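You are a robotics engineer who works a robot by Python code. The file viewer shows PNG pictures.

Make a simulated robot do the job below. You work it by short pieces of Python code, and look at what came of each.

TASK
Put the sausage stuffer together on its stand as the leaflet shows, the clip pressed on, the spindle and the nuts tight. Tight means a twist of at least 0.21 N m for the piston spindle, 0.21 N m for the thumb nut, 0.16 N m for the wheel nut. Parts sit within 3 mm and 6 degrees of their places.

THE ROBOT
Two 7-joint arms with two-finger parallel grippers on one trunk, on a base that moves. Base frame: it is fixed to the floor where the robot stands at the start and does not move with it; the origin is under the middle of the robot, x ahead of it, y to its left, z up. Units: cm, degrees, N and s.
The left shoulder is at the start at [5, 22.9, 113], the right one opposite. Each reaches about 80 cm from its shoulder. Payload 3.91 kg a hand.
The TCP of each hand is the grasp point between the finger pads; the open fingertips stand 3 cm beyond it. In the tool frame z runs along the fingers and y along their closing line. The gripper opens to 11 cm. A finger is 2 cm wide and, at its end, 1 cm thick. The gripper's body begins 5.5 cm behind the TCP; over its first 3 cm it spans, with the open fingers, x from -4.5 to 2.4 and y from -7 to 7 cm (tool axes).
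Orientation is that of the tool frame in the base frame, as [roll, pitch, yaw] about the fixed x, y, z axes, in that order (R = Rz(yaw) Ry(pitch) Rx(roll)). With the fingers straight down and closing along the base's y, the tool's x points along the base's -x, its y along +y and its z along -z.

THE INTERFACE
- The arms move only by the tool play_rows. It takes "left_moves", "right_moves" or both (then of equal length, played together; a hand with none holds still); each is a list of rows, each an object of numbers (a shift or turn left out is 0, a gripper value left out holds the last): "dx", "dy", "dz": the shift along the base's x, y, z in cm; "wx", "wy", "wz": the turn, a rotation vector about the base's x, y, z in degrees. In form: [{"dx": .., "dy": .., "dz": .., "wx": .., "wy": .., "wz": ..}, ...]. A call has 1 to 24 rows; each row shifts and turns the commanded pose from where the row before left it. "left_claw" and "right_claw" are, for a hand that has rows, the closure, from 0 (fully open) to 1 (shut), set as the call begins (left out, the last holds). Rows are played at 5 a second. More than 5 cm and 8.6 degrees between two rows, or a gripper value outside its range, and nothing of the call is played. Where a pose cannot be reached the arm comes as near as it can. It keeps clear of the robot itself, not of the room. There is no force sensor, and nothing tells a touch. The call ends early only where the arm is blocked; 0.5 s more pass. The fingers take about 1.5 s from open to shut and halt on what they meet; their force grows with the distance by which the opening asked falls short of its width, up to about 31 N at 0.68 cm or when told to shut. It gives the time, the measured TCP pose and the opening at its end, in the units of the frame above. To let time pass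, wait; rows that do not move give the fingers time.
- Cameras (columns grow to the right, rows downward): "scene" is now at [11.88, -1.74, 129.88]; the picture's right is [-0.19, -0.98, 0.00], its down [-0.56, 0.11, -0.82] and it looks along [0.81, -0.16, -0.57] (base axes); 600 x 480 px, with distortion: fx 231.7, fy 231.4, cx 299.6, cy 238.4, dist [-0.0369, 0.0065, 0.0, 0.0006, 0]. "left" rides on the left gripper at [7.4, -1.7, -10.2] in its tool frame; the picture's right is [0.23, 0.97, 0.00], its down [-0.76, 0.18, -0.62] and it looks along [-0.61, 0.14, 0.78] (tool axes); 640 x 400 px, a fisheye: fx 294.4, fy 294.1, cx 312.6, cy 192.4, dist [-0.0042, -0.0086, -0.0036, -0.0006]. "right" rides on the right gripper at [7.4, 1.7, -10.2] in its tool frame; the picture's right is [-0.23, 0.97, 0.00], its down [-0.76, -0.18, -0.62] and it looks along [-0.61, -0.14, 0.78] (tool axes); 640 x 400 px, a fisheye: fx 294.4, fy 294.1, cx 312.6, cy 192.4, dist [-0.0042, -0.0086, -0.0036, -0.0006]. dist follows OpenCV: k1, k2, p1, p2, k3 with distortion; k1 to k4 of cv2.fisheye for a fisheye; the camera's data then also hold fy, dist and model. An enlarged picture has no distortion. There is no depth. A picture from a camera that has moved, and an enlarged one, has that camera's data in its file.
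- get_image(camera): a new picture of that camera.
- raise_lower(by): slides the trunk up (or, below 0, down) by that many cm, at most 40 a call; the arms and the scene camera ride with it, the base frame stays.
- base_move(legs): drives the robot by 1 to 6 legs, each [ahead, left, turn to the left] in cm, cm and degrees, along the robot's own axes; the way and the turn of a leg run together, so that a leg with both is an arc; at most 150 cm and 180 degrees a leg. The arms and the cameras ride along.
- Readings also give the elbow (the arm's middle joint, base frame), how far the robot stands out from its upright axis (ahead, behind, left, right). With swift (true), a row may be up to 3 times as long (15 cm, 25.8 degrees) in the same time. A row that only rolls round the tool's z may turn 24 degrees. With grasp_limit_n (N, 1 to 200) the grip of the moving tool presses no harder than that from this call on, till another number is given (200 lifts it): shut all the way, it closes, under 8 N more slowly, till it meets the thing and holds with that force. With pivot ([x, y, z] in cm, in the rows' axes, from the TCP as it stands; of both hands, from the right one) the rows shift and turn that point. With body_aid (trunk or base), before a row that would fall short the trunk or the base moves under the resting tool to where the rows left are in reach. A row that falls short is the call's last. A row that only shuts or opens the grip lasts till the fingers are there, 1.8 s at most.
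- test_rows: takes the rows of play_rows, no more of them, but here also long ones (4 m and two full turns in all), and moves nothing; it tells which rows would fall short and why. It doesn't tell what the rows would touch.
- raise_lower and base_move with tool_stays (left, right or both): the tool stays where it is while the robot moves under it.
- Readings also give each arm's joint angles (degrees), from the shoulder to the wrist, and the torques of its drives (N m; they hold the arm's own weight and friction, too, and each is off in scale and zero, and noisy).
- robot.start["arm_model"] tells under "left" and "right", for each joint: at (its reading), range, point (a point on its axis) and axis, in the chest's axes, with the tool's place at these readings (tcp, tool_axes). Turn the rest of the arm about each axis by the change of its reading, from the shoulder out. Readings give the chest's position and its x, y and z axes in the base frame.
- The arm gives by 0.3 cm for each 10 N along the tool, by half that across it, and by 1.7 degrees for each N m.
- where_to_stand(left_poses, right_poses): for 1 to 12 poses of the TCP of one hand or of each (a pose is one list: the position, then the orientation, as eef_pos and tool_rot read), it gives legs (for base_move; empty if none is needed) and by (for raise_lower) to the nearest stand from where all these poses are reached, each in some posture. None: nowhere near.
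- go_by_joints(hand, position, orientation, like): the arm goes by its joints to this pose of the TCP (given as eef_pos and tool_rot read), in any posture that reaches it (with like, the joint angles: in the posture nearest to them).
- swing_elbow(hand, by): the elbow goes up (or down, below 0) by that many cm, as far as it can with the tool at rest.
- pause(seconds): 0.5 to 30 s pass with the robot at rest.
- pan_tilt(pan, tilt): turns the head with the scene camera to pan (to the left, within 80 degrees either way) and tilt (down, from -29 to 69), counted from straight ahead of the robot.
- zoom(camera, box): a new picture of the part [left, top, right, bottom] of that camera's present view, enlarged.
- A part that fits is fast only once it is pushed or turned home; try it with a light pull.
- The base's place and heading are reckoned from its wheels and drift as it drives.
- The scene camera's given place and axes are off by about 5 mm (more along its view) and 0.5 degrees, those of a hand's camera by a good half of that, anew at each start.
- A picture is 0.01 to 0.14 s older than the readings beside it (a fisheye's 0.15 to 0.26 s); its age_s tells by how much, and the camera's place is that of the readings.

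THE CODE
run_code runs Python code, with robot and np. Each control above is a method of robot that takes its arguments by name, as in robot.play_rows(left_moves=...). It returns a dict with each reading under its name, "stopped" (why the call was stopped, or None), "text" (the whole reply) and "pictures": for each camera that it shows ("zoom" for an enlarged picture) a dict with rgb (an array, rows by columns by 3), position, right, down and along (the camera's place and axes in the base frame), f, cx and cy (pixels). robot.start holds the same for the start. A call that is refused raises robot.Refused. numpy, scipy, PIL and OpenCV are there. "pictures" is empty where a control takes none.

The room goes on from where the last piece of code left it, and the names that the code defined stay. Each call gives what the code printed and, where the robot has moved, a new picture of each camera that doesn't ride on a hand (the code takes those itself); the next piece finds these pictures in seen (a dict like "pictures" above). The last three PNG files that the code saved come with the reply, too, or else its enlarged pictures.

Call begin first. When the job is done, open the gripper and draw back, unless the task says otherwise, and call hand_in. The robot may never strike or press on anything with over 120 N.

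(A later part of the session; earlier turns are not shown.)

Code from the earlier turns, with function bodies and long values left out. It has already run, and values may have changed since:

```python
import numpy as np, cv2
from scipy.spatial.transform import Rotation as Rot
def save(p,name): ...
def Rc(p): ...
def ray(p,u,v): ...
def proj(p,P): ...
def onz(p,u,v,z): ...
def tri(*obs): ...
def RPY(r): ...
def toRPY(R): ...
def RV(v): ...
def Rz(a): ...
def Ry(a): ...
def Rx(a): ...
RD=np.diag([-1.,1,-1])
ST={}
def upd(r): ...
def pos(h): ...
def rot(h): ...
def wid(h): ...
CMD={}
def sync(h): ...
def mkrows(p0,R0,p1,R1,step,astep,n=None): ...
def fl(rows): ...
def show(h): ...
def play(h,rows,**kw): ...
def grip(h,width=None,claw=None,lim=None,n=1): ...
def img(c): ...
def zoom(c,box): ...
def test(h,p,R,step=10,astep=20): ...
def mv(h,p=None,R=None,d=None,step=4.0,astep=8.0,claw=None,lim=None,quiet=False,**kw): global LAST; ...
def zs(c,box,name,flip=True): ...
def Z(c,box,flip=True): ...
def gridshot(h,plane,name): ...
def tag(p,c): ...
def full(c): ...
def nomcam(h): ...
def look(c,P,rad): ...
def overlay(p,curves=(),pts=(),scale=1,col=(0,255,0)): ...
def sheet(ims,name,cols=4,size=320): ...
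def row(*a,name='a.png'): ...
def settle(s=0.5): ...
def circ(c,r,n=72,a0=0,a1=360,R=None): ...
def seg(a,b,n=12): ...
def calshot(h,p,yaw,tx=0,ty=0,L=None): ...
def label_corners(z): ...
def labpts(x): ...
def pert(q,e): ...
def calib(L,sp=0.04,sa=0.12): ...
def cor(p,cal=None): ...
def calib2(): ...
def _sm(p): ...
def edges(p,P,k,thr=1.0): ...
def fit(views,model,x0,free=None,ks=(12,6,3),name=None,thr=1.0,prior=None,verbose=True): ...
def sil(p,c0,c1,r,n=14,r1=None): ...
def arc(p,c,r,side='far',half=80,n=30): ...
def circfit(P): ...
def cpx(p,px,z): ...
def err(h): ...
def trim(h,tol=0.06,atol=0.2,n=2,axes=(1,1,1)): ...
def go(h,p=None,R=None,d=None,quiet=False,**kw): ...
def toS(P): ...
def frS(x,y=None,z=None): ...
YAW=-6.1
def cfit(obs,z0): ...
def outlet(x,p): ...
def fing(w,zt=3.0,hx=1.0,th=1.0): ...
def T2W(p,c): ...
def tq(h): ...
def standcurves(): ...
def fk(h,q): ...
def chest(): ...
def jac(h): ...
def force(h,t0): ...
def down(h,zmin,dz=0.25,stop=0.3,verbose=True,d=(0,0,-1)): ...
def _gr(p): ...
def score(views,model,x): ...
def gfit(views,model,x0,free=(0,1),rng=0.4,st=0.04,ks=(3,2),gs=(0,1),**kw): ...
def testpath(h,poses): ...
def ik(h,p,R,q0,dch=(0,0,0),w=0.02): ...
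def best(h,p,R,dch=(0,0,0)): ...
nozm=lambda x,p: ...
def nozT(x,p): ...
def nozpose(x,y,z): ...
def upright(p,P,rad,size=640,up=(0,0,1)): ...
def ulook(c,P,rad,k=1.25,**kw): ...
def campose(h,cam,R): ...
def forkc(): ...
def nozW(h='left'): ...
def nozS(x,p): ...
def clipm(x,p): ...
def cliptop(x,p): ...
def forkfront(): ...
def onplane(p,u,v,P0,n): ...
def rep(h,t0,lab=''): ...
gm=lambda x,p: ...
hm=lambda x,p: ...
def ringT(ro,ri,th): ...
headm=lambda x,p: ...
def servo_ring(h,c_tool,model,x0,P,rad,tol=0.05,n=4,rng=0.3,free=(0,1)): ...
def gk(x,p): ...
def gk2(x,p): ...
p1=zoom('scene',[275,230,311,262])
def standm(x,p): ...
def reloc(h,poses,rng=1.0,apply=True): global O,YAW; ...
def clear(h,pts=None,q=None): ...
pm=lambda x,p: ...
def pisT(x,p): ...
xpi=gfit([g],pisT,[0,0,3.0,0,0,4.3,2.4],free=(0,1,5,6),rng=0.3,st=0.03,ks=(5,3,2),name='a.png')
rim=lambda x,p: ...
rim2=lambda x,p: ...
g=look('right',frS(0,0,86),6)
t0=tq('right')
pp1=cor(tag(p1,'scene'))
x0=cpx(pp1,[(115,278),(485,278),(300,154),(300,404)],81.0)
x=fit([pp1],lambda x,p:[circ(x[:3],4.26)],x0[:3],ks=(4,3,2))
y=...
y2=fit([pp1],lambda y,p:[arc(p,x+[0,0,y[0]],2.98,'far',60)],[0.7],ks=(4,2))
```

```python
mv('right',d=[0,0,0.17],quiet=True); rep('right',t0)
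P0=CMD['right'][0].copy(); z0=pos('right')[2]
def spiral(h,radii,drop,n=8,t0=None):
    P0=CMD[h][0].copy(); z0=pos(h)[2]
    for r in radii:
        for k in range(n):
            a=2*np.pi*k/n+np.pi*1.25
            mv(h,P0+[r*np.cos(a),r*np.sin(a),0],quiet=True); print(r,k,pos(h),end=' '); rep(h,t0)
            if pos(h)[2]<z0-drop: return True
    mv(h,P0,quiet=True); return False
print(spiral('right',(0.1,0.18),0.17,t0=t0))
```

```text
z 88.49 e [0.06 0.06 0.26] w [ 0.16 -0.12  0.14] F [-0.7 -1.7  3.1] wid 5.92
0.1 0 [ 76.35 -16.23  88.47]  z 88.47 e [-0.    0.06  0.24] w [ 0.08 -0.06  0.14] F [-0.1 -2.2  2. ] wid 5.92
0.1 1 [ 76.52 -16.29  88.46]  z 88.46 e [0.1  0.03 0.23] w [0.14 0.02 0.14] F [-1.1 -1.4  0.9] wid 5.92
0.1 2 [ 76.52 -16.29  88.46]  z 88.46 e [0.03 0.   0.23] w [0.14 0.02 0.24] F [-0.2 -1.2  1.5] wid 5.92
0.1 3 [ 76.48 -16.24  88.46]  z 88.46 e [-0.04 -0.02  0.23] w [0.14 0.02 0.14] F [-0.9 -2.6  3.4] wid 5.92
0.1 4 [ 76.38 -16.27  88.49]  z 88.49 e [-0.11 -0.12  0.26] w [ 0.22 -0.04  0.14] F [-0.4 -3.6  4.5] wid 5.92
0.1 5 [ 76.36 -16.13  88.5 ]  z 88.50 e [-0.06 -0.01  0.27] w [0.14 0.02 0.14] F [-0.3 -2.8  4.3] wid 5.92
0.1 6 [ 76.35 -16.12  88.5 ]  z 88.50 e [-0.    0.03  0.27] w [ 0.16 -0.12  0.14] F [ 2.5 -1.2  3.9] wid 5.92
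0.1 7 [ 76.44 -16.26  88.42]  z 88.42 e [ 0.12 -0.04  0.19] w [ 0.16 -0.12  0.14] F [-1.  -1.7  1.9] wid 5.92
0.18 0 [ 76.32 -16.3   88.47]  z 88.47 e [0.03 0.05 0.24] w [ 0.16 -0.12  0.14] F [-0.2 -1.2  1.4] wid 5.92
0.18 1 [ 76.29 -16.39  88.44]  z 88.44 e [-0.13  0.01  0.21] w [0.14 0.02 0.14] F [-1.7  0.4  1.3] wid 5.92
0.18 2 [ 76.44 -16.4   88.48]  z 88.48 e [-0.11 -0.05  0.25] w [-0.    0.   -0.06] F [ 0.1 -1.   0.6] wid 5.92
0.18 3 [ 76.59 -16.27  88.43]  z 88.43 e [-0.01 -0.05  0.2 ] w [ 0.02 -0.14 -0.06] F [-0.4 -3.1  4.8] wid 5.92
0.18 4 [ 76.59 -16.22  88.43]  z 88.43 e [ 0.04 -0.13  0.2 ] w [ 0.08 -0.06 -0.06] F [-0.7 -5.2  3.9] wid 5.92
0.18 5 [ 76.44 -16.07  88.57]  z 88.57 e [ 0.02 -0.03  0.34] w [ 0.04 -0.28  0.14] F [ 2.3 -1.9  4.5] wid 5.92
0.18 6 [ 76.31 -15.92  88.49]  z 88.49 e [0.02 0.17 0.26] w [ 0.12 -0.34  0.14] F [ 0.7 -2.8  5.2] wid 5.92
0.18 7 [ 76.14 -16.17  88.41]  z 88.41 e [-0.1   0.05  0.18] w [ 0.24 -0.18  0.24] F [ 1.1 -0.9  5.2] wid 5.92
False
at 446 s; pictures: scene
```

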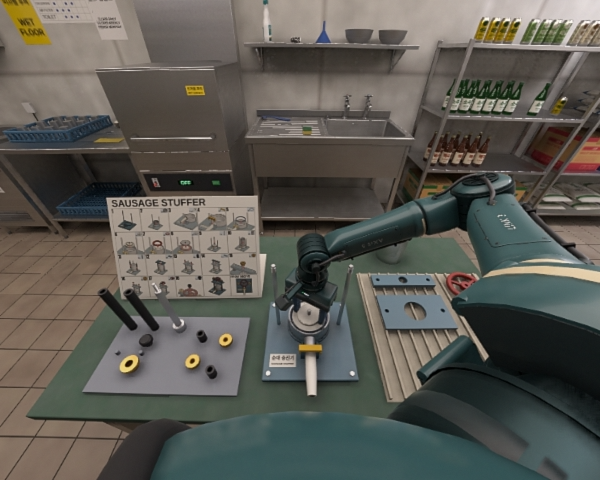

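```python
mv('right',d=[0,0,0.15],quiet=True)
grip('right',9); mv('right',d=[0,0,3.2],step=1); settle()
q1=look('right',frS(0,0,85.5),5.6)
mv('right',frS(0,0,109),step=3,quiet=True); mv('right',frS(0,0,109),Rz(YAW-210)@RD,quiet=True); mv('right',frS(0,0,92),step=2); settle()
q2=look('right',frS(0,0,85.5),5.6)
row(q1,q2)
for q in (q1,q2):
    x=gfit([q],rim2,frS(-0.1,0.1,85.55),free=(0,1,2),rng=0.3,st=0.03,ks=(4,3,2))
    y=gfit([q],lambda y,p:[arc(p,y[:3],4.265,'near',80),arc(p,y[:3],4.265,'far',80),circ(y[:3]+[0,0,2.42],0.42,20)],x-[0,0,0.15],free=(0,1,2),rng=0.2,st=0.03,ks=(4,3,2)); print('rel',y-x)
```

```text
right width 7.55
right pos [ 76.36 -16.17  91.66] rpy [-179.7    0.   143.5] w 8.98 err [-0.06  0.05  0.08] q [  87.   58. -109.  120. -102.   73.  -56.]
!! ['t: 459.6', 'right hand out of reach, approached as far as the arm can: row 16 (row 16: joint 7 at its end (1 is at the shoulder); short by 0.0 cm and 7.0 degrees)', "right joints allow a turn about the tool's z of: [340.0, 0.0]"]
!! ['t: 461.7', "right joints allow a turn about the tool's z of: [340.0, 0.0]"]
right pos [ 76.12 -16.12  92.16] rpy [ 179.9   -0.2 -100.8] w 8.98 err [-0.26  0.14  0.16] q [  94.   56. -116.  120. -100.   70. -171.]
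fit [ 76.503 -16.135  85.425] inliers 74/90 med 0.16
fit [ 76.453 -16.055  85.377] inliers 63/80 med 0.12
rel [-0.05  0.08 -0.05]
fit [ 76.455 -16.141  85.518] inliers 71/90 med 0.14
fit [ 76.428 -16.168  85.461] inliers 58/80 med 0.09
rel [-0.03 -0.03 -0.06]
at 462 s; pictures: scene, a.png
```

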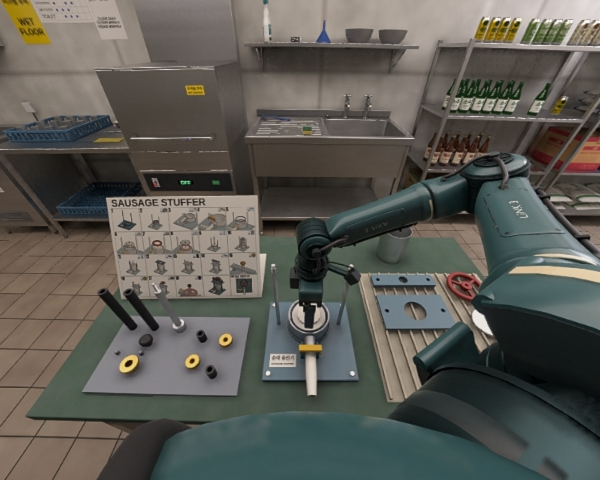

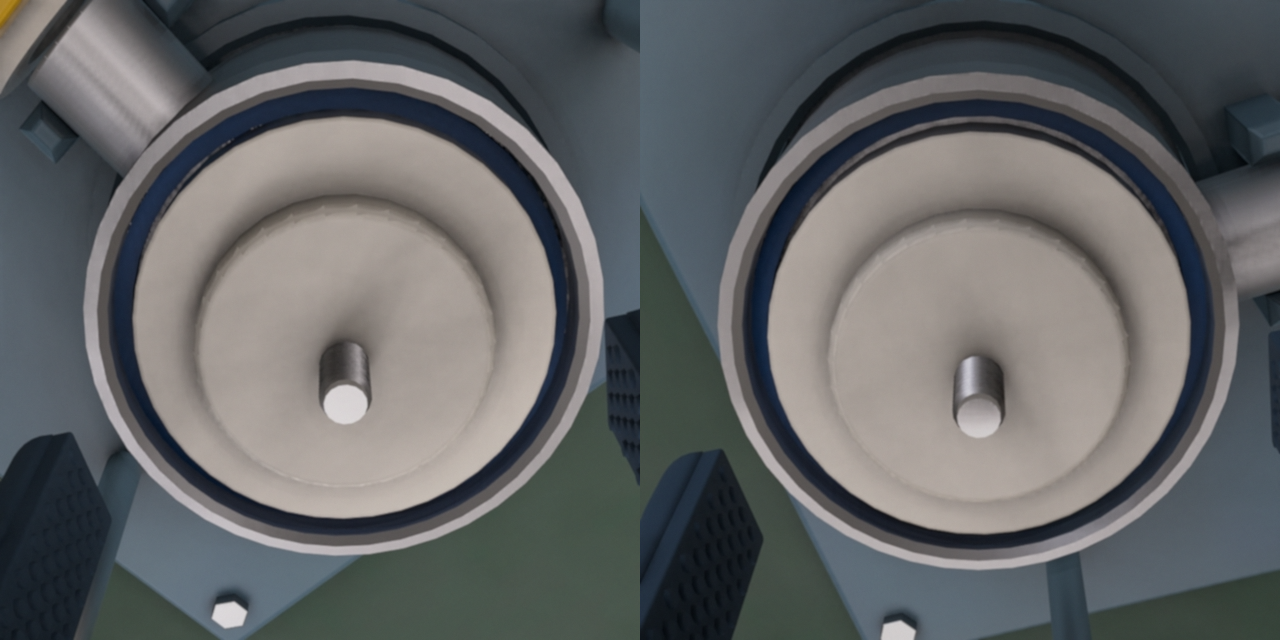

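```python
zz=ulook('scene',frS(0,-8,102),6)
def mv(h,p=None,R=None,d=None,step=4.0,astep=8.0,claw=None,lim=None,quiet=False,soft=False,**kw):
    p0,R0=CMD[h]
    p1=np.array(p,float) if p is not None else p0.copy()
    if d is not None: p1=p1+np.array(d,float)
    R1=R0 if R is None else R
    if np.degrees(Rot.from_matrix(R1@R0.T).magnitude())>170: raise Exception('ambiguous turn')
    rows=mkrows(p0,R0,p1,R1,step,astep)
    if claw is not None: kw[h+'_claw']=claw
    if lim is not None: kw['grasp_limit_n']=lim
    r=play(h,rows,**kw)
    CMD[h]=(p1,R1)
    global LAST; LAST=r
    if r['stopped'] or 'out of reach' in r['text']:
        print('!!',[l for l in r['text'].split('\n') if not l.startswith(('left_','right_','chest','head','trunk t','robot x','stands'))]); show(h); sync(h)
        if not soft: raise Exception('move fell short')
    if not quiet: show(h)
    return r
def play(h,rows,**kw):
    r=None
    for i in range(0,len(rows),24):
        r=upd(robot.play_rows(**{h+'_moves':fl(rows[i:i+24])},**kw))
        if r['stopped'] or 'out of reach' in r['text']: break
    return r
sync('right'); mv('right',d=[0,0,17],step=1.5)
def joint(x,p):
    i=0 if p is q1 else 1; c=x[3*i:3*i+3]; y=c+x[6:9]; Rn=Rx(x[9])@Ry(x[10])
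    v=p['position']-y; a=np.degrees(np.arctan2(v[1],v[0]))
    return rim2(c,p)+[circ(y,x[11],30,a-60,a+60,R=Rn),circ(y,x[11],40,a+80,a+280,R=Rn),circ(y+Rn[:,2]*x[12],0.42,14,a+90,a+270,R=Rn)]
xj=fit([q1,q2],joint,[76.503,-16.135,85.425,76.455,-16.141,85.518,0,0.03,-0.19,0,0,4.28,2.45],ks=(4,3,2),prior=[.1]*9+[0.1,0.1,.1,.1])
row(zz,overlay(q2,joint(xj,q2)))
```

```text
right pos [ 76.33 -16.07 109.26] rpy [ 180.    -0.2 -100.8] w 8.98 err [0.24 0.06 0.1 ] q [  80.   58.  -65.  122.  -86.  107. -172.]
fit [ 76.502 -16.135  85.426  76.456 -16.141  85.515  -0.002   0.031  -0.199   0.004   0.006   4.301   2.439] inliers 287/348 med 0.15
at 465 s; pictures: scene, a.png
```

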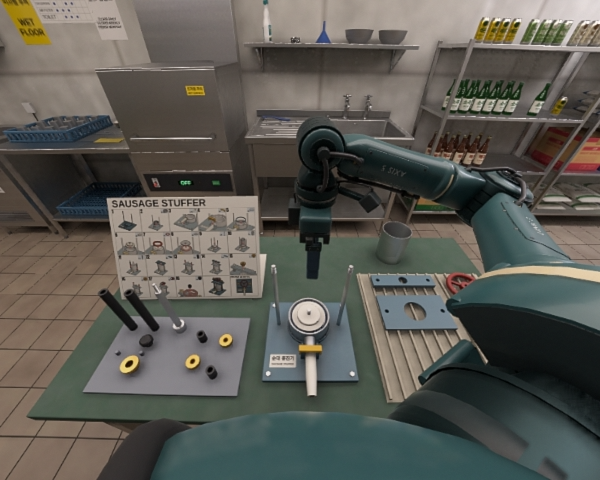

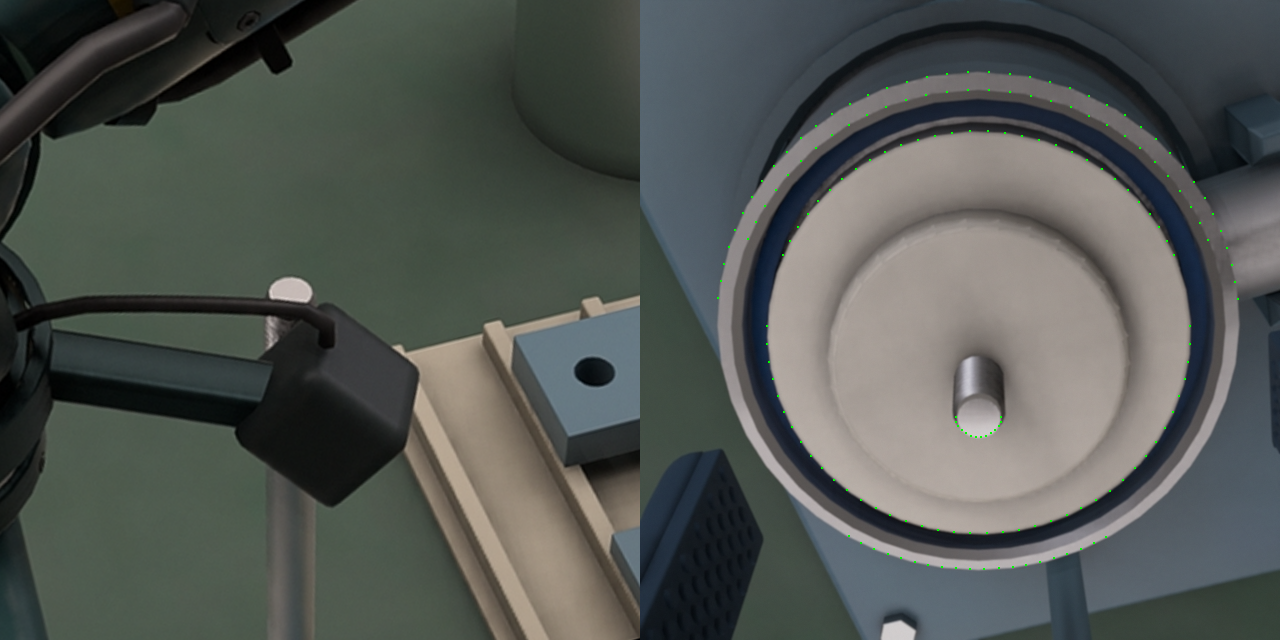

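```python
mv('right',frS(-2,-3,111),Rz(0)@RD,step=3)
mv('right',[78,-26,113],Rz(-10)@RD,step=3)
r=upd(robot.base_move(legs=[[-3,0.5,0],[0,0,-29.5]])); print(r['stopped'],ST['robot x, y, heading']); sync('left'); sync('right')
r=upd(robot.pan_tilt(pan=0,tilt=40)); show('left'); show('right')
V=reloc('right',[(frS(-4,0,110),Rz(YAW)@RD),(frS(-4,2,110),Rz(YAW-150)@RD)])
```

```text
right pos [ 74.33 -19.11 110.98] rpy [-179.9    0.1 -179.8] w 8.98 err [ 0.28 -0.11 -0.02] q [ 84.  65. -65. 128. -80. 107. -93.]
right pos [ 78.24 -26.09 112.98] rpy [179.9   0.  170.5] w 8.98 err [ 0.24 -0.09 -0.02] q [  84.   76.  -62.  122.  -80.  109. -100.]
None [29.78, -10.31, -5.1]
left pos [ 63.65  20.49 113.08] rpy [ 179.8    0.3 -159.1] w 7.03 err [ 0.   -0.03  0.  ] q [  74.   82.  -50.  129.  -76.  110. -105.]
right pos [ 61.81 -46.48 112.87] rpy [180.   0. 142.] w 8.98 err [-0.02 -0.04 -0.01] q [  84.   76.  -62.  122.  -80.  109. -100.]
fit [ 76.425 -15.912  -6.11    0.   ] inliers 93/168 med 0.33
shift [0.05 0.34 0.53 0.  ]
at 480 s; pictures: scene, a.png
```

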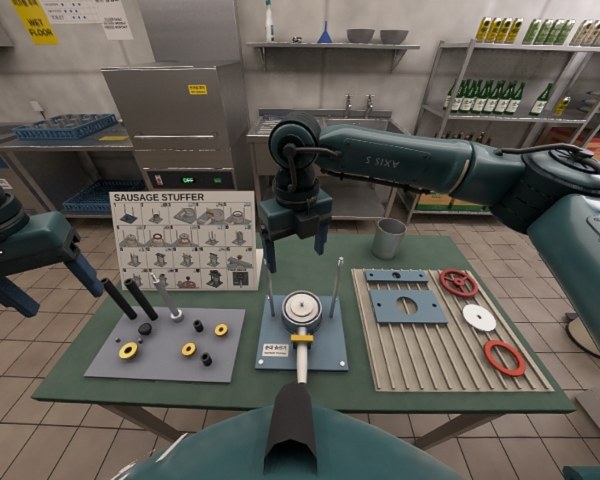

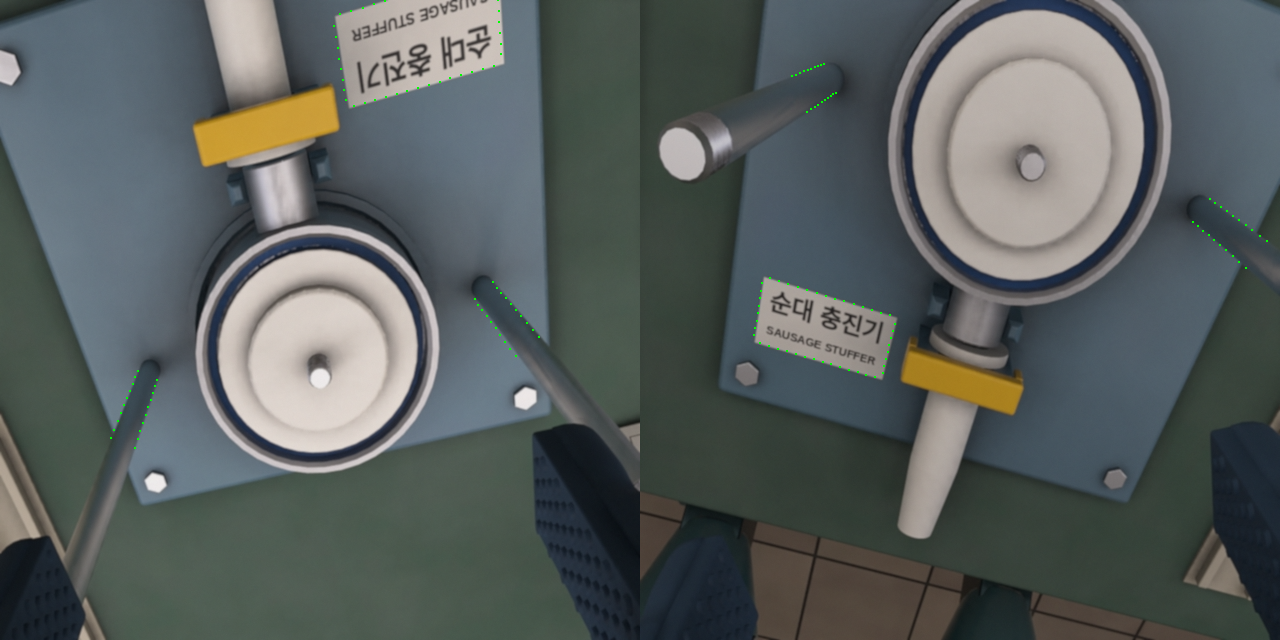

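```python
mv('right',frS(-4,-8,111),Rz(-80)@RD,step=3,quiet=True)
SP=frS(-11,-48.5,81.8); DP=frS(0,-48.7,81.5)
grip('right',11)
mv('right',frS(-8,-35,104),Rz(-80)@RD,step=4,quiet=True)
SV=[];DV=[]
for yaw in (-150,-20):
    mv('right',frS(-6,-48.5,95),Rz(yaw)@RD); settle(); SV.append(look('right',SP,6)); DV.append(look('right',DP,6))
row(*SV,name='a.png'); row(*DV,name='b.png')
```

```text
right width 11.0
right pos [ 64.97 -63.62  94.99] rpy [-179.9    0.1   29.9] w 11.0 err [-0.33 -0.12 -0.01] q [ 73.  83. -85.  93. -93.  78. -25.]
right pos [ 65.17 -63.64  94.99] rpy [179.8   0.2 160.1] w 11.0 err [-0.13 -0.14 -0.01] q [  72.   83.  -85.   93.  -93.   77. -155.]
at 492 s; pictures: scene, a.png, b.png
```

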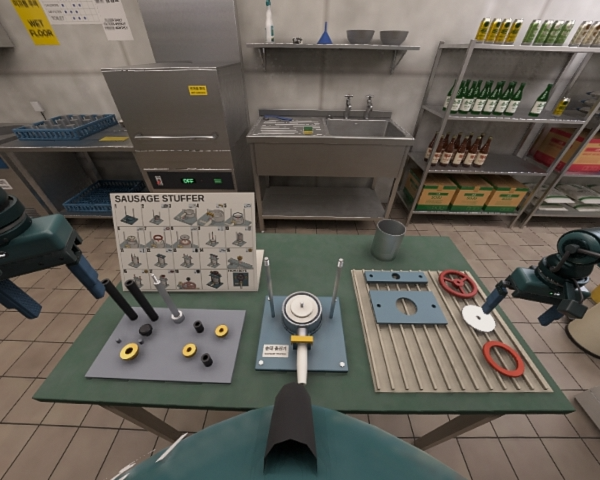

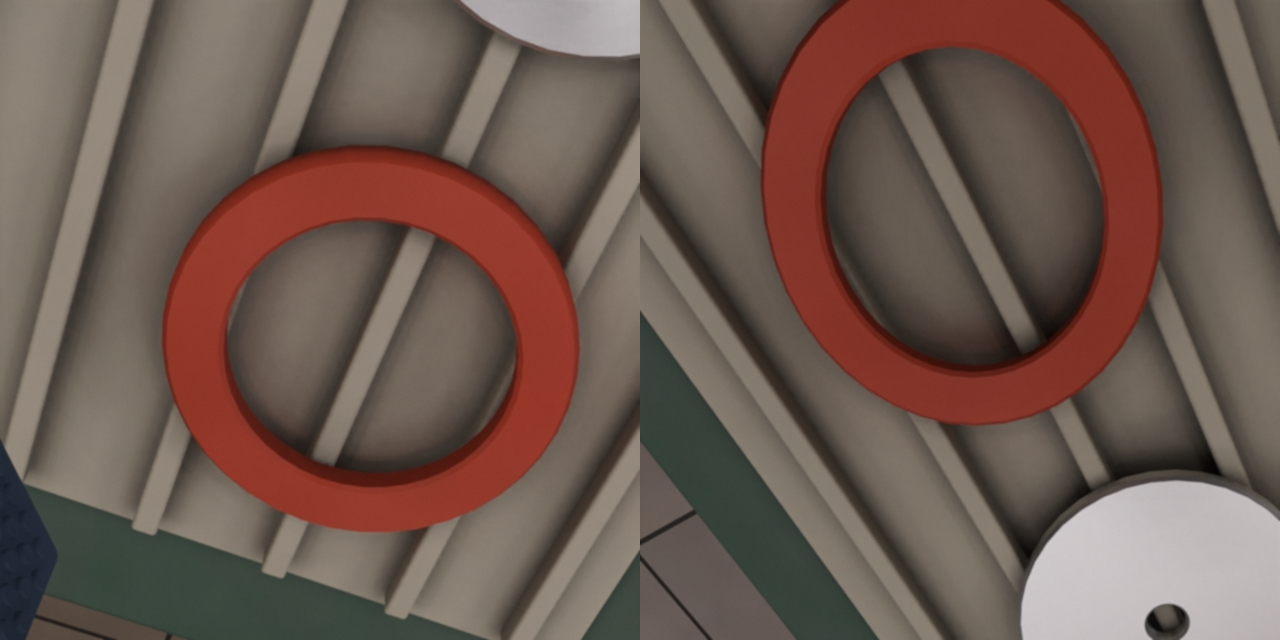

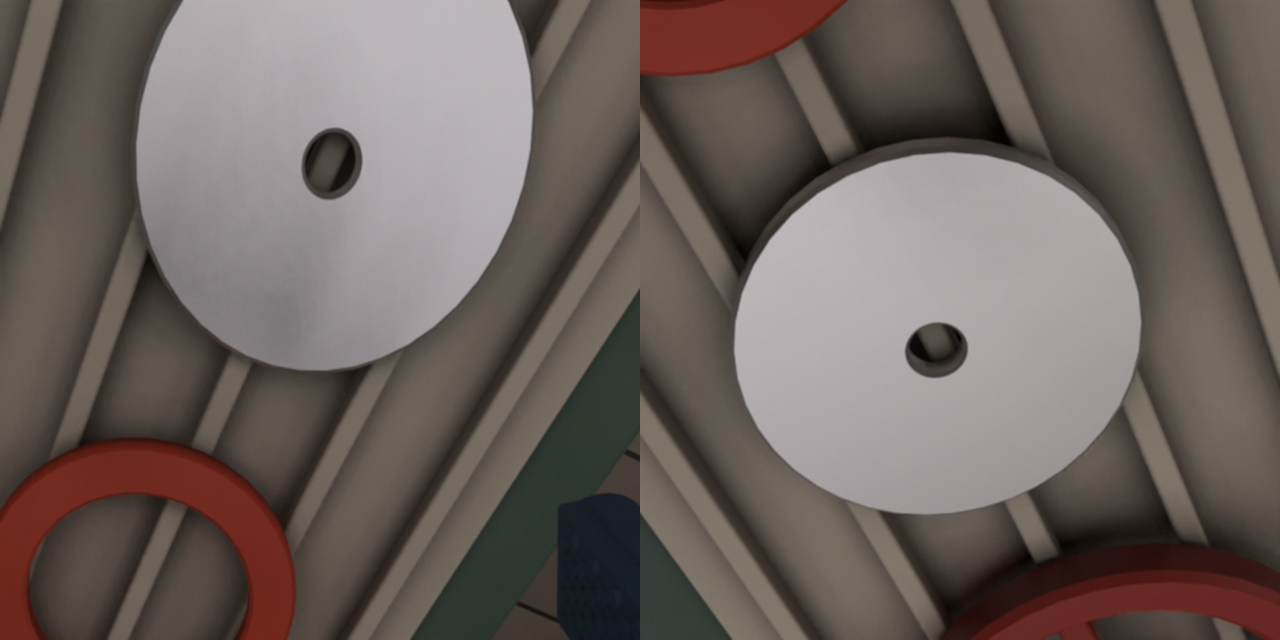

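```python
a,b=SV
x0=cfit([(a,[(164,340),(579,345),(371,531),(220,478),(530,470)]),(b,[(763,180),(1162,212),(982,424),(825,340)])],81.8); print(x0)
xi=cfit([(a,[(226,340),(517,345),(370,218),(280,246),(470,254)]),(b,[(828,195),(1104,215),(952,47),(875,78),(1050,95)])],81.8); print(xi)
sm=lambda x,p:[arc(p,x[:3]-[0,0,0.08],x[3],'far',80),arc(p,x[:3]-[0,0,0.08],x[4],'near',80),arc(p,x[:3]-[0,0,x[5]],x[4],'far',60),arc(p,x[:3]-[0,0,x[5]],x[3],'near',60)]
xs=gfit([a],sm,[x0[0],x0[1],81.85,x0[3],xi[3],0.65],free=(0,1,3,4,5),rng=0.2,st=0.03,ks=(4,3,2)); print(toS(xs[:3]))
a,b=DV
x0=cfit([(a,[(138,150),(532,115),(315,370),(175,290),(475,270)]),(b,[(735,345),(1141,320),(948,153),(927,514)])],81.6); print(x0)
dm=lambda x,p:[circ(x[:3],x[3]),circ(x[:3],x[4],24),arc(p,x[:3]-[0,0,x[5]],x[3],'near',50)]
xd=gfit([b],dm,[x0[0],x0[1],81.65,x0[3],0.65,0.5],free=(0,1,3,4,5),rng=0.2,st=0.03,ks=(4,3,2)); print(toS(xd[:3]))
row(overlay(SV[0],sm(xs,SV[0])),overlay(b,dm(xd,b)))
```

```text
[ 60.07 -63.52  81.84   4.28]
[ 60.11 -63.56  81.6    3.01]
fit [ 60.109 -63.528  81.85    4.304   3.036   0.594] inliers 93/120 med 0.16
[-11.16 -49.08  81.85]
[ 71.07 -64.71  81.72   4.08]
fit [ 71.084 -64.783  81.65    4.123   0.628   0.346] inliers 85/126 med 0.14
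[ -0.11 -49.16  81.65]
at 492 s; pictures: a.png
```

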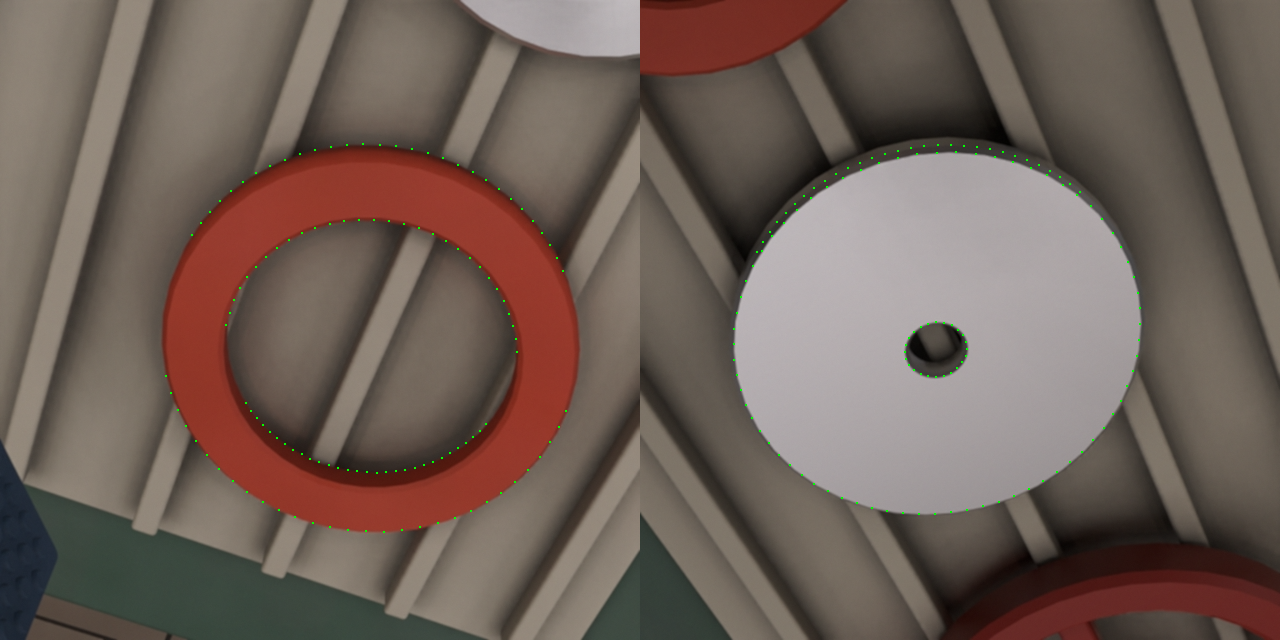

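```python
SP=np.array([60.1,-63.53,81.85]); RB=Rz(YAW-90)@RD
grip('right',9.6)
go('right',[SP[0],SP[1],89],RB,step=2)
go('right',[SP[0],SP[1],85.5],step=1)
sm3=lambda x,p:sm(np.r_[x[:3],4.304,3.036,0.6],p)
g,x=servo_ring('right',[0,0,3.6],sm3,SP,SP,6.5,tol=0.08,n=3,rng=0.4,free=(0,1,2))
row(overlay(g,sm3(x,g)))
```

```text
right width 9.6
right [ 60.14 -63.47  89.01] err [0.04 0.06 0.01] [-0.   -0.    0.01] w 9.6 q [ 62.  88. -87.  98. -95.  65. -78.]
right [ 60.01 -63.47  85.57] err [-0.09  0.06  0.07] [-0.   -0.    0.01] w 9.6 q [ 58.  85. -89.  95. -96.  60. -77.]
target [-11.17 -49.09  81.97] off [ 0.09 -0.07] z 85.55 w [-0.   -0.    0.01]
target [-11.13 -49.15  81.82] off [-0.02 -0.06] z 85.36 w [-0.   -0.    0.01]
at 501 s; pictures: scene, a.png
```

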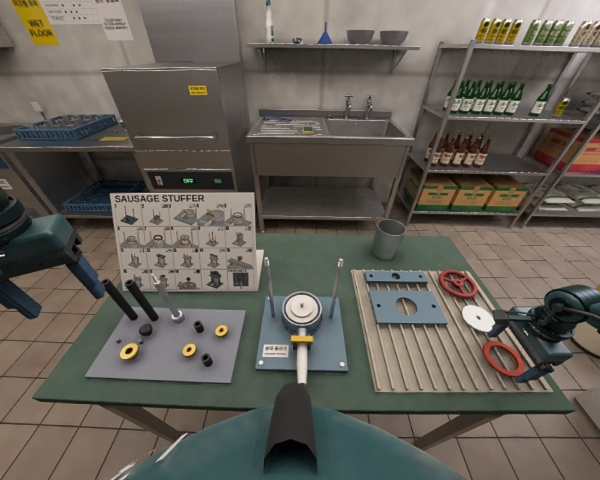

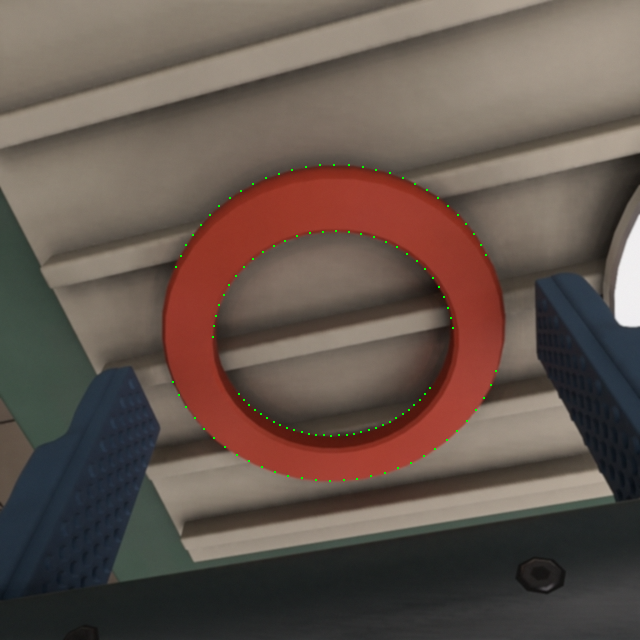

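```python
def down(h,zmin,dz=0.25,stop=0.3,verbose=True,d=(0,0,-1),fstop=None):
    d=np.array(d,float); T=[]; E=[]
    while CMD[h][0][2]>zmin+1e-6:
        s=min(dz,CMD[h][0][2]-zmin); r=mv(h,d=d*s,quiet=True)
        if len(T)<2: T.append(tq(h))
        global T0; T0=np.mean(T,0)
        e,w=err(h); F=force(h,T0)
        if verbose: print('z %.2f'%pos(h)[2],'e',e,'w',w,'F',F[:3].round(1))
        if e[2]>stop and (fstop is None or F[2]>fstop or e[2]>stop+0.3): return True
    return False
mv('right',d=[0,-0.04,-0.9],step=0.5,quiet=True)
down('right',83.6,dz=0.12,stop=0.15,fstop=3)
zc=pos('right')[2]; e=err('right')[0]; mv('right',d=[0,0,e[2]+0.2])
grip('right',claw=1,lim=16); print('above rib',pos('right')[2]-zc)
mv('right',d=[0,0,2.5],step=0.6); settle()
g=look('right',pos('right')-[0,0,2.7],6.5)
def sealT(x,p):
    Rn=Ry(x[3])@Rx(x[4]); c=np.array(x[:3]); n=Rn[:,2]; W=lambda q:T2W(p,q)
    return [W(circ(c+n*0.08,4.304,30,120,240,R=Rn)),W(circ(c+n*0.6,4.304,30,-60,60,R=Rn)),W(circ(c+n*0.08,3.036,30,-80,80,R=Rn)),W(circ(c+n*0.6,3.036,30,120,240,R=Rn))]
xse=gfit([g],sealT,[0,0,2.5,0,0],free=range(5),rng=0.3,st=0.03,ks=(4,3,2),name='a.png')
```

```text
z 84.43 e [ 0.06 -0.03 -0.05] w [-0.   -0.    0.01] F [-0. -0. -0.]
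z 84.29 e [ 0.   -0.05 -0.07] w [-0.   -0.    0.01] F [-0.2 -0.  -0.2]
z 84.27 e [-0.02  0.06  0.03] w [-0.   -0.    0.01] F [ 0.6 -0.5 -0.6]
z 84.27 e [-0.02  0.06  0.15] w [-0.   -0.    0.01] F [-0.6  0.4  3.6]
right pos [ 60.11 -63.48  84.51] rpy [180.    0.   83.9] w 9.6 err [-0.06  0.15  0.04] q [ 57.  84. -89.  94. -96.  59. -78.]
right width 8.57
above rib 0.25
right pos [ 60.25 -63.63  86.89] rpy [180.    0.   83.9] w 8.57 err [ 0.08 -0.   -0.08] q [ 59.  86. -87.  96. -96.  62. -78.]
fit [-0.025 -0.018  2.587  0.256  0.158] inliers 90/120 med 0.11
at 507 s; pictures: scene, a.png
```

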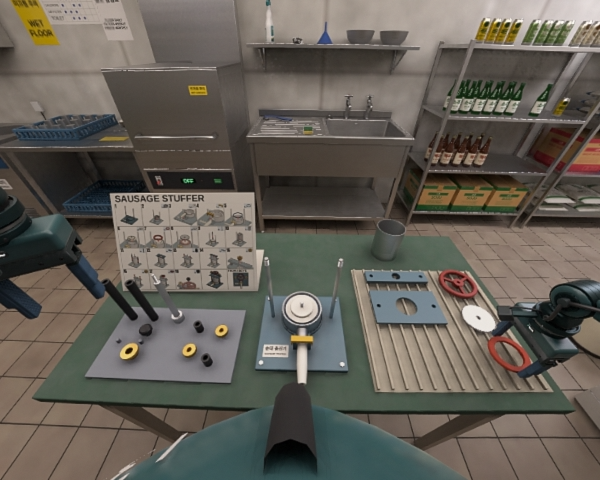

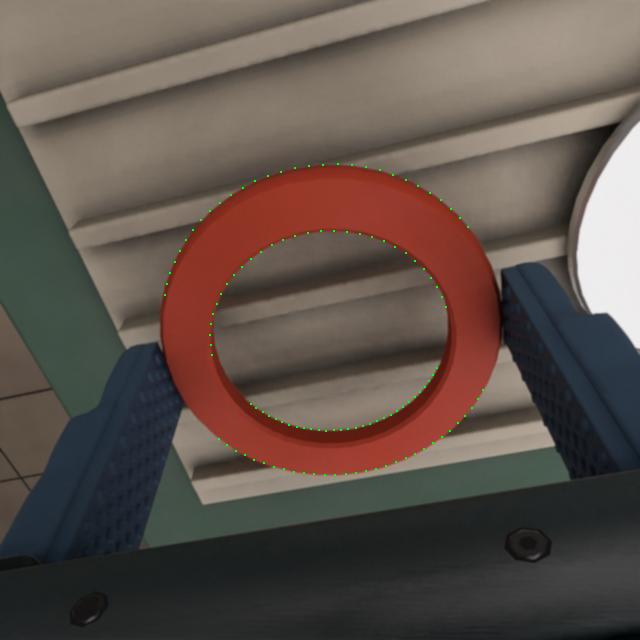

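```python
RA=Rz(YAW-30)@RD
mv('right',[62,-58,100],step=3,quiet=True)
mv('right',[66,-38,109.5],RA,step=3,quiet=True)
go('right',frS(-0.05,0.05,109.5),RA,step=3)
go('right',frS(-0.05,0.05,89.9),step=2)
tm=lambda x,p:[arc(p,x[:3],5.22,'near',75,40),arc(p,x[:3],4.95,'near',60,30),arc(p,x[:3]+[0,0.03,2.24],0.42,'far',120,24),arc(p,x[:3]+[0,0.03,2.24],0.42,'near',60,16)]
g,x=servo_ring('right',xse[:3],tm,frS(-0.05,0.05,85.55),frS(0,0,86.5),6.5,tol=0.05,n=4,rng=0.3,free=(0,1,2))
row(overlay(g,tm(x,g)+sealT(xse,g)))
```

```text
right [ 76.35 -15.71 109.68] err [-0.03  0.15  0.18] [ 0.08 -0.06  0.11] w 8.57 q [ 90.  14. -78.  86. -91. 102. -77.]
right [ 76.41 -16.09  89.95] err [ 0.03 -0.23  0.05] [-0.42 -0.07  0.11] w 8.57 q [  73.   14.  -91.   82. -106.   83.  -80.]
target [ 0.09  0.16 85.56] off [0.09 0.36] z 89.98 w [-0.14 -0.02 -0.09]
target [ 0.04  0.21 85.53] off [ 0.06 -0.05] z 89.9 w [-0.28 -0.04  0.11]
target [ 0.05  0.22 85.53] off [ 0.07 -0.02] z 89.9 w [-0.18 -0.24 -0.09]
target [ 0.    0.23 85.54] off [-0.04 -0.  ] z 89.89 w [-0.18 -0.24 -0.09]
at 521 s; pictures: scene, a.png
```

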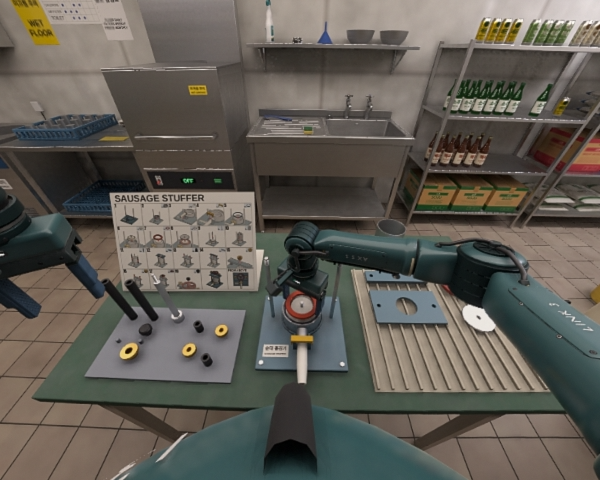

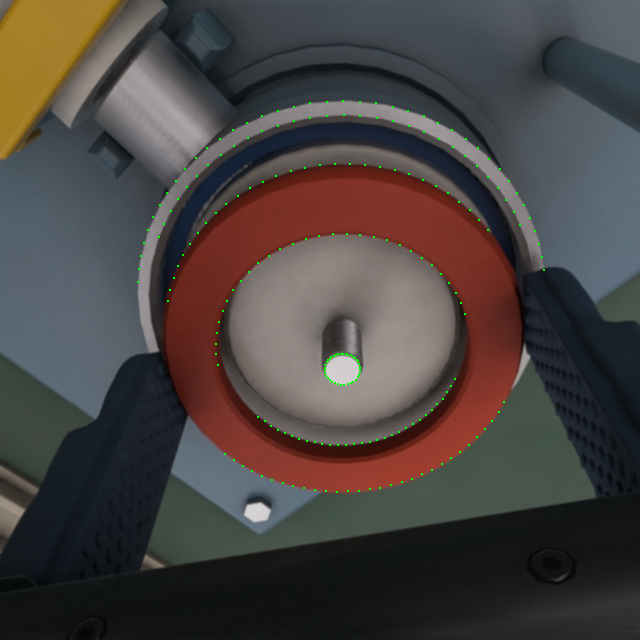

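```python
mv('right',d=[0,0.03,0],quiet=True)
down('right',88.0,dz=0.15,stop=0.25,fstop=4); settle()
g=look('right',frS(0,0,86.5),6.5)
x=gfit([g],tm,x,free=(0,1,2),rng=0.15,st=0.03,ks=(4,3,2)); print('seal top rel rim',T2W(g,xse[:3])-x)
row(g)
```

```text
z 89.84 e [-0.02 -0.13  0.09] w [-0.18 -0.24 -0.09] F [-0. -0. -0.]
z 89.53 e [-0.08 -0.07 -0.07] w [-0.18 -0.24 -0.09] F [-0.2  0.   0.3]
z 89.55 e [-0.04 -0.04  0.1 ] w [-0.18 -0.24 -0.09] F [ 0.4  0.3 -0.2]
z 89.27 e [-0.15 -0.2  -0.03] w [-0.12 -0.16 -0.09] F [ 2.1  3.2 -1.3]
z 89.16 e [-0.04 -0.21  0.01] w [-0.18 -0.24 -0.09] F [-0.3  0.5 -1.1]
z 88.92 e [-0.1  -0.13 -0.08] w [-0.18 -0.24 -0.09] F [ 0.3 -0.  -0.2]
z 88.88 e [-0.05 -0.1   0.03] w [-0.2  -0.1   0.01] F [0.2 0.1 1.1]
z 88.81 e [-0.09 -0.06  0.11] w [-0.2  -0.1   0.01] F [1.6 1.2 1. ]
z 88.80 e [-0.09 -0.06  0.25] w [-0.12 -0.16  0.01] F [-0.3  0.   5.3]
fit [ 76.485 -15.667  85.687] inliers 70/110 med 0.41
seal top rel rim [ 0.01 -0.04  0.52]
at 526 s; pictures: scene, a.png
```

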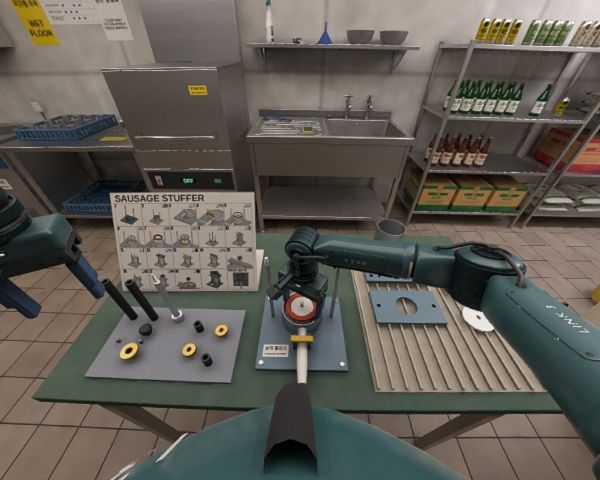

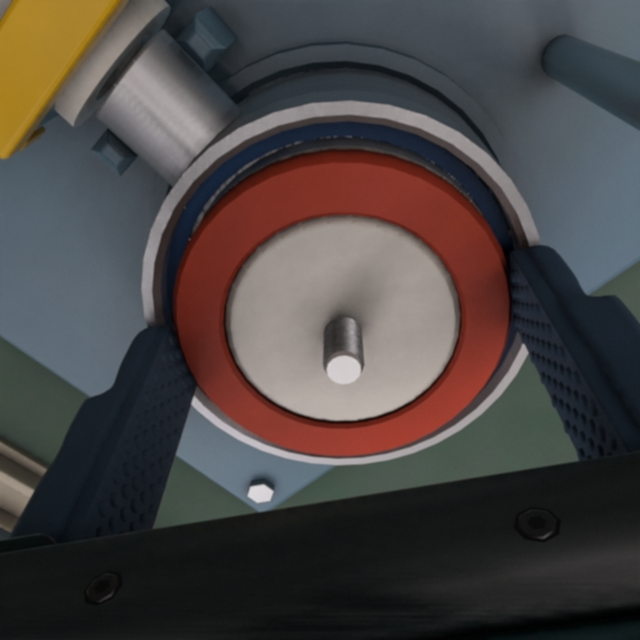

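```python
mv('right',d=[0,0,0.22],quiet=True); grip('right',9.8)
mv('right',d=[0,0,4],step=1,quiet=True); settle(); g0=look('right',frS(0,0,86),6)
mv('right',frS(0,0,109.5),step=3,quiet=True)
DP=np.array([71.08,-64.78,81.7])
mv('right',[68,-40,108],Rz(-60)@RD,step=4,quiet=True)
mv('right',[DP[0],DP[1],96],RB,step=4,quiet=True)
grip('right',9.5)
go('right',[DP[0],DP[1],89],RB,step=2)
go('right',[DP[0],DP[1],86.3],step=1)
dm3=lambda x,p:[circ(x[:3],4.12),circ(x[:3],0.625,24)]
g,x=servo_ring('right',[0,0,3.6],dm3,DP,DP,7.5,tol=0.08,n=3,rng=0.4,free=(0,1,2))
row(g0,overlay(g,dm3(x,g)))
```

```text
right width 9.78
right width 9.46
right [ 71.02 -64.78  88.78] err [-0.06  0.   -0.22] [-0.04 -0.4  -0.09] w 9.46 q [ 64.  69. -79.  74. -95.  74. -84.]
right [ 71.01 -64.85  86.39] err [-0.07 -0.07  0.09] [-0.17  0.32 -0.09] w 9.46 q [ 61.  67. -80.  71. -95.  71. -85.]
target [ -0.17 -49.2   81.82] off [0.03 0.05] z 86.37 w [-0.07  0.31 -0.09]
at 540 s; pictures: scene, a.png
```

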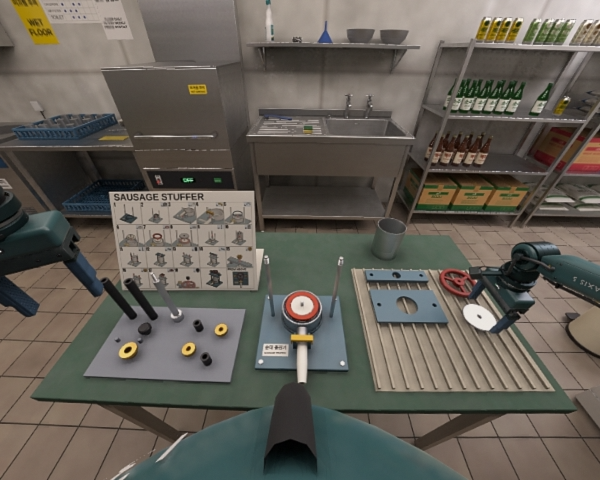

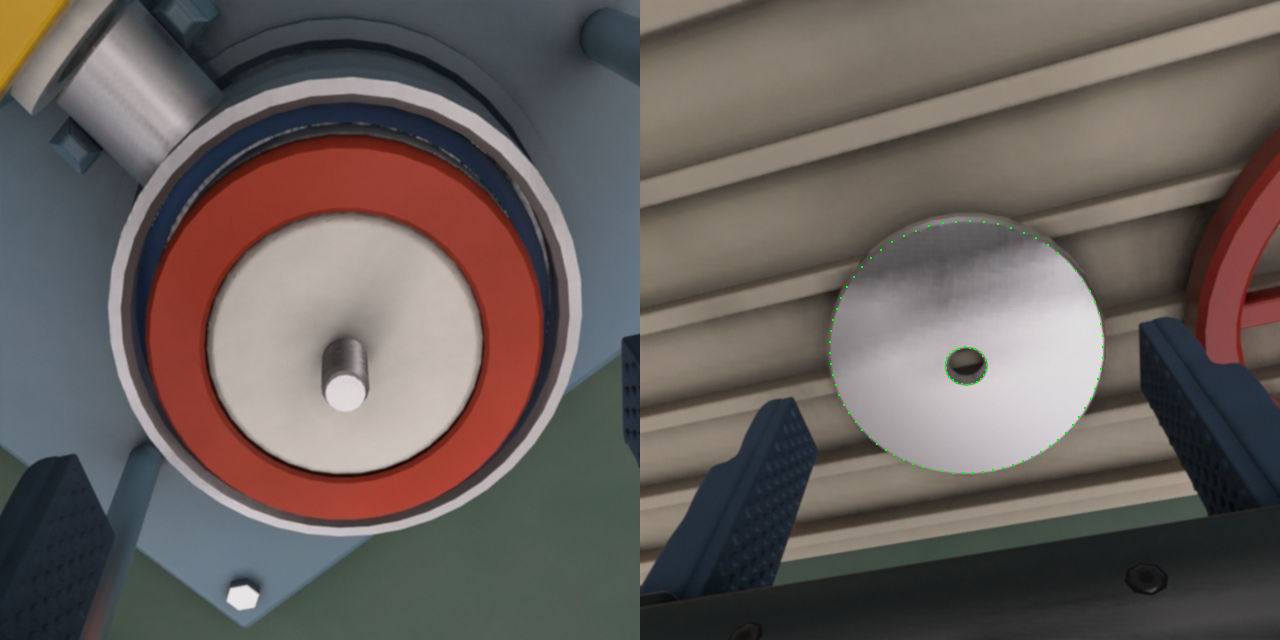

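```python
mv('right',d=[0,0,-1.7],step=0.5,quiet=True)
down('right',83.6,dz=0.12,stop=0.15,fstop=3)
zc=pos('right')[2]; e=err('right')[0]; mv('right',d=[0,0,e[2]+0.05])
grip('right',claw=1,lim=22); print('above rib',pos('right')[2]-zc)
mv('right',d=[0,0,2.5],step=0.6); settle()
g=look('right',pos('right')-[0,0,2.7],6.5)
def discT(x,p):
    Rn=Ry(x[3])@Rx(x[4]); c=np.array(x[:3]); n=Rn[:,2]; W=lambda q:T2W(p,q)
    return [W(circ(c,4.12,30,110,250,R=Rn)),W(circ(c,4.12,30,-70,70,R=Rn)),W(circ(c,0.625,24,R=Rn))]
xdi=gfit([g],discT,[0,0,2.5,0,0],free=range(5),rng=0.3,st=0.03,ks=(4,3,2),name='a.png')
```

```text
z 84.34 e [-0.01 -0.03 -0.14] w [-0.07  0.31 -0.09] F [-0. -0. -0.]
z 84.18 e [-0.16 -0.07 -0.18] w [-0.07  0.31 -0.09] F [ 1.3 -0.4 -0.3]
z 84.18 e [-0.16 -0.07 -0.06] w [-0.08  0.21 -0.09] F [-1.9  1.2  2.6]
z 84.17 e [-0.16 -0.07  0.05] w [ 0.    0.   -0.09] F [-1.3  0.8  5. ]
z 84.17 e [-0.15 -0.07  0.17] w [ 0.    0.   -0.09] F [-3.3  1.2  6.9]
right pos [ 70.93 -64.85  84.17] rpy [-180.     0.    83.8] w 9.46 err [-0.15 -0.07 -0.05] q [ 59.  65. -80.  68. -95.  68. -86.]
right width 8.36
above rib -0.030000000000001137
right pos [ 71.   -64.81  86.58] rpy [-179.6    0.1   84.2] w 8.36 err [-0.08 -0.03 -0.14] q [ 61.  67. -79.  71. -96.  72. -85.]
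fit [-0.021 -0.019  2.51   0.303 -0.257] inliers 60/84 med 0.13
at 546 s; pictures: scene, a.png
```

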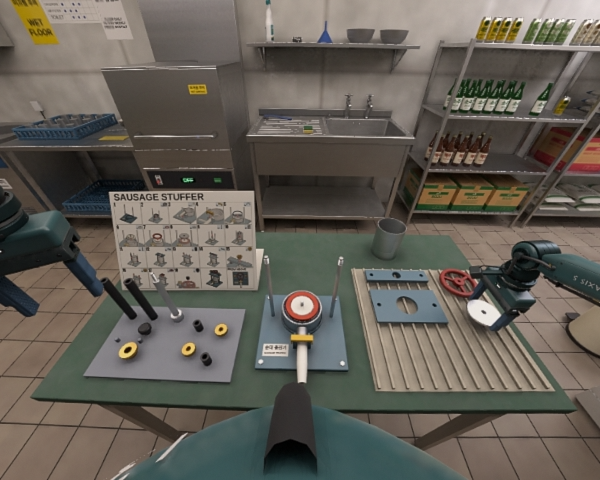

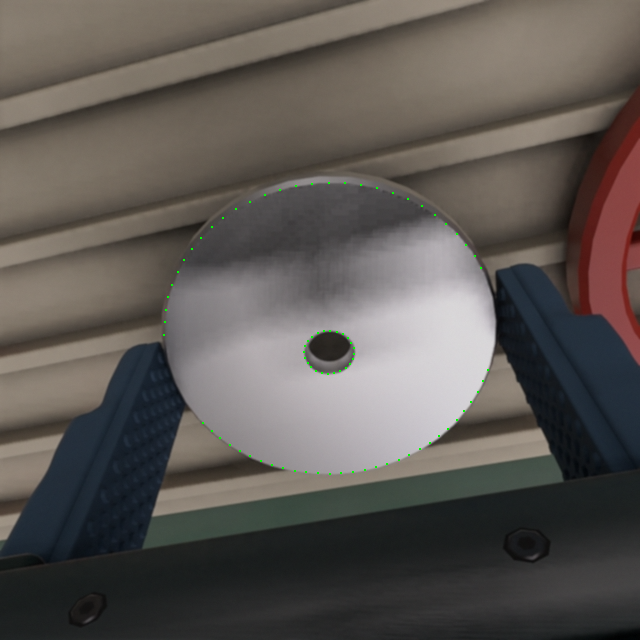

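```python
mv('right',[70,-60,100],step=3,quiet=True)
mv('right',[68,-38,109.5],RA,step=3,quiet=True)
go('right',frS(0.03,0.2,109.5),RA,step=3)
go('right',frS(0.03,0.2,91.3),step=2)
tm2=lambda x,p:[arc(p,x[:3],5.22,'near',85,50),arc(p,x[:3],4.95,'near',70,40),arc(p,x[:3]+[0,0.0,0.5],4.22,'near',45,20)][:2]
g,x=servo_ring('right',xdi[:3],tm2,frS(0.03,0.2,85.62),frS(0,0,87),6.5,tol=0.05,n=4,rng=0.3,free=(0,1,2))
row(overlay(g,tm2(x,g)+discT(xdi,g)+[circ(x+[0,0,2.24],0.42,16)]))
```

```text
right [ 76.63 -15.71 109.49] err [ 0.15  0.01 -0.01] [ 0.08 -0.06  0.11] w 8.36 q [ 91.  14. -79.  86. -90. 101. -78.]
right [ 76.46 -15.85  91.31] err [-0.02 -0.13  0.01] [-0.42 -0.07  0.11] w 8.36 q [  75.   14.  -90.   83. -105.   85.  -80.]
target [ 0.02  0.14 85.51] off [-0.01  0.1 ] z 91.32 w [-0.42 -0.07  0.11]
target [-0.01  0.2  85.59] off [-0.02 -0.03] z 91.45 w [-0.42 -0.07  0.11]
at 559 s; pictures: scene, a.png
```

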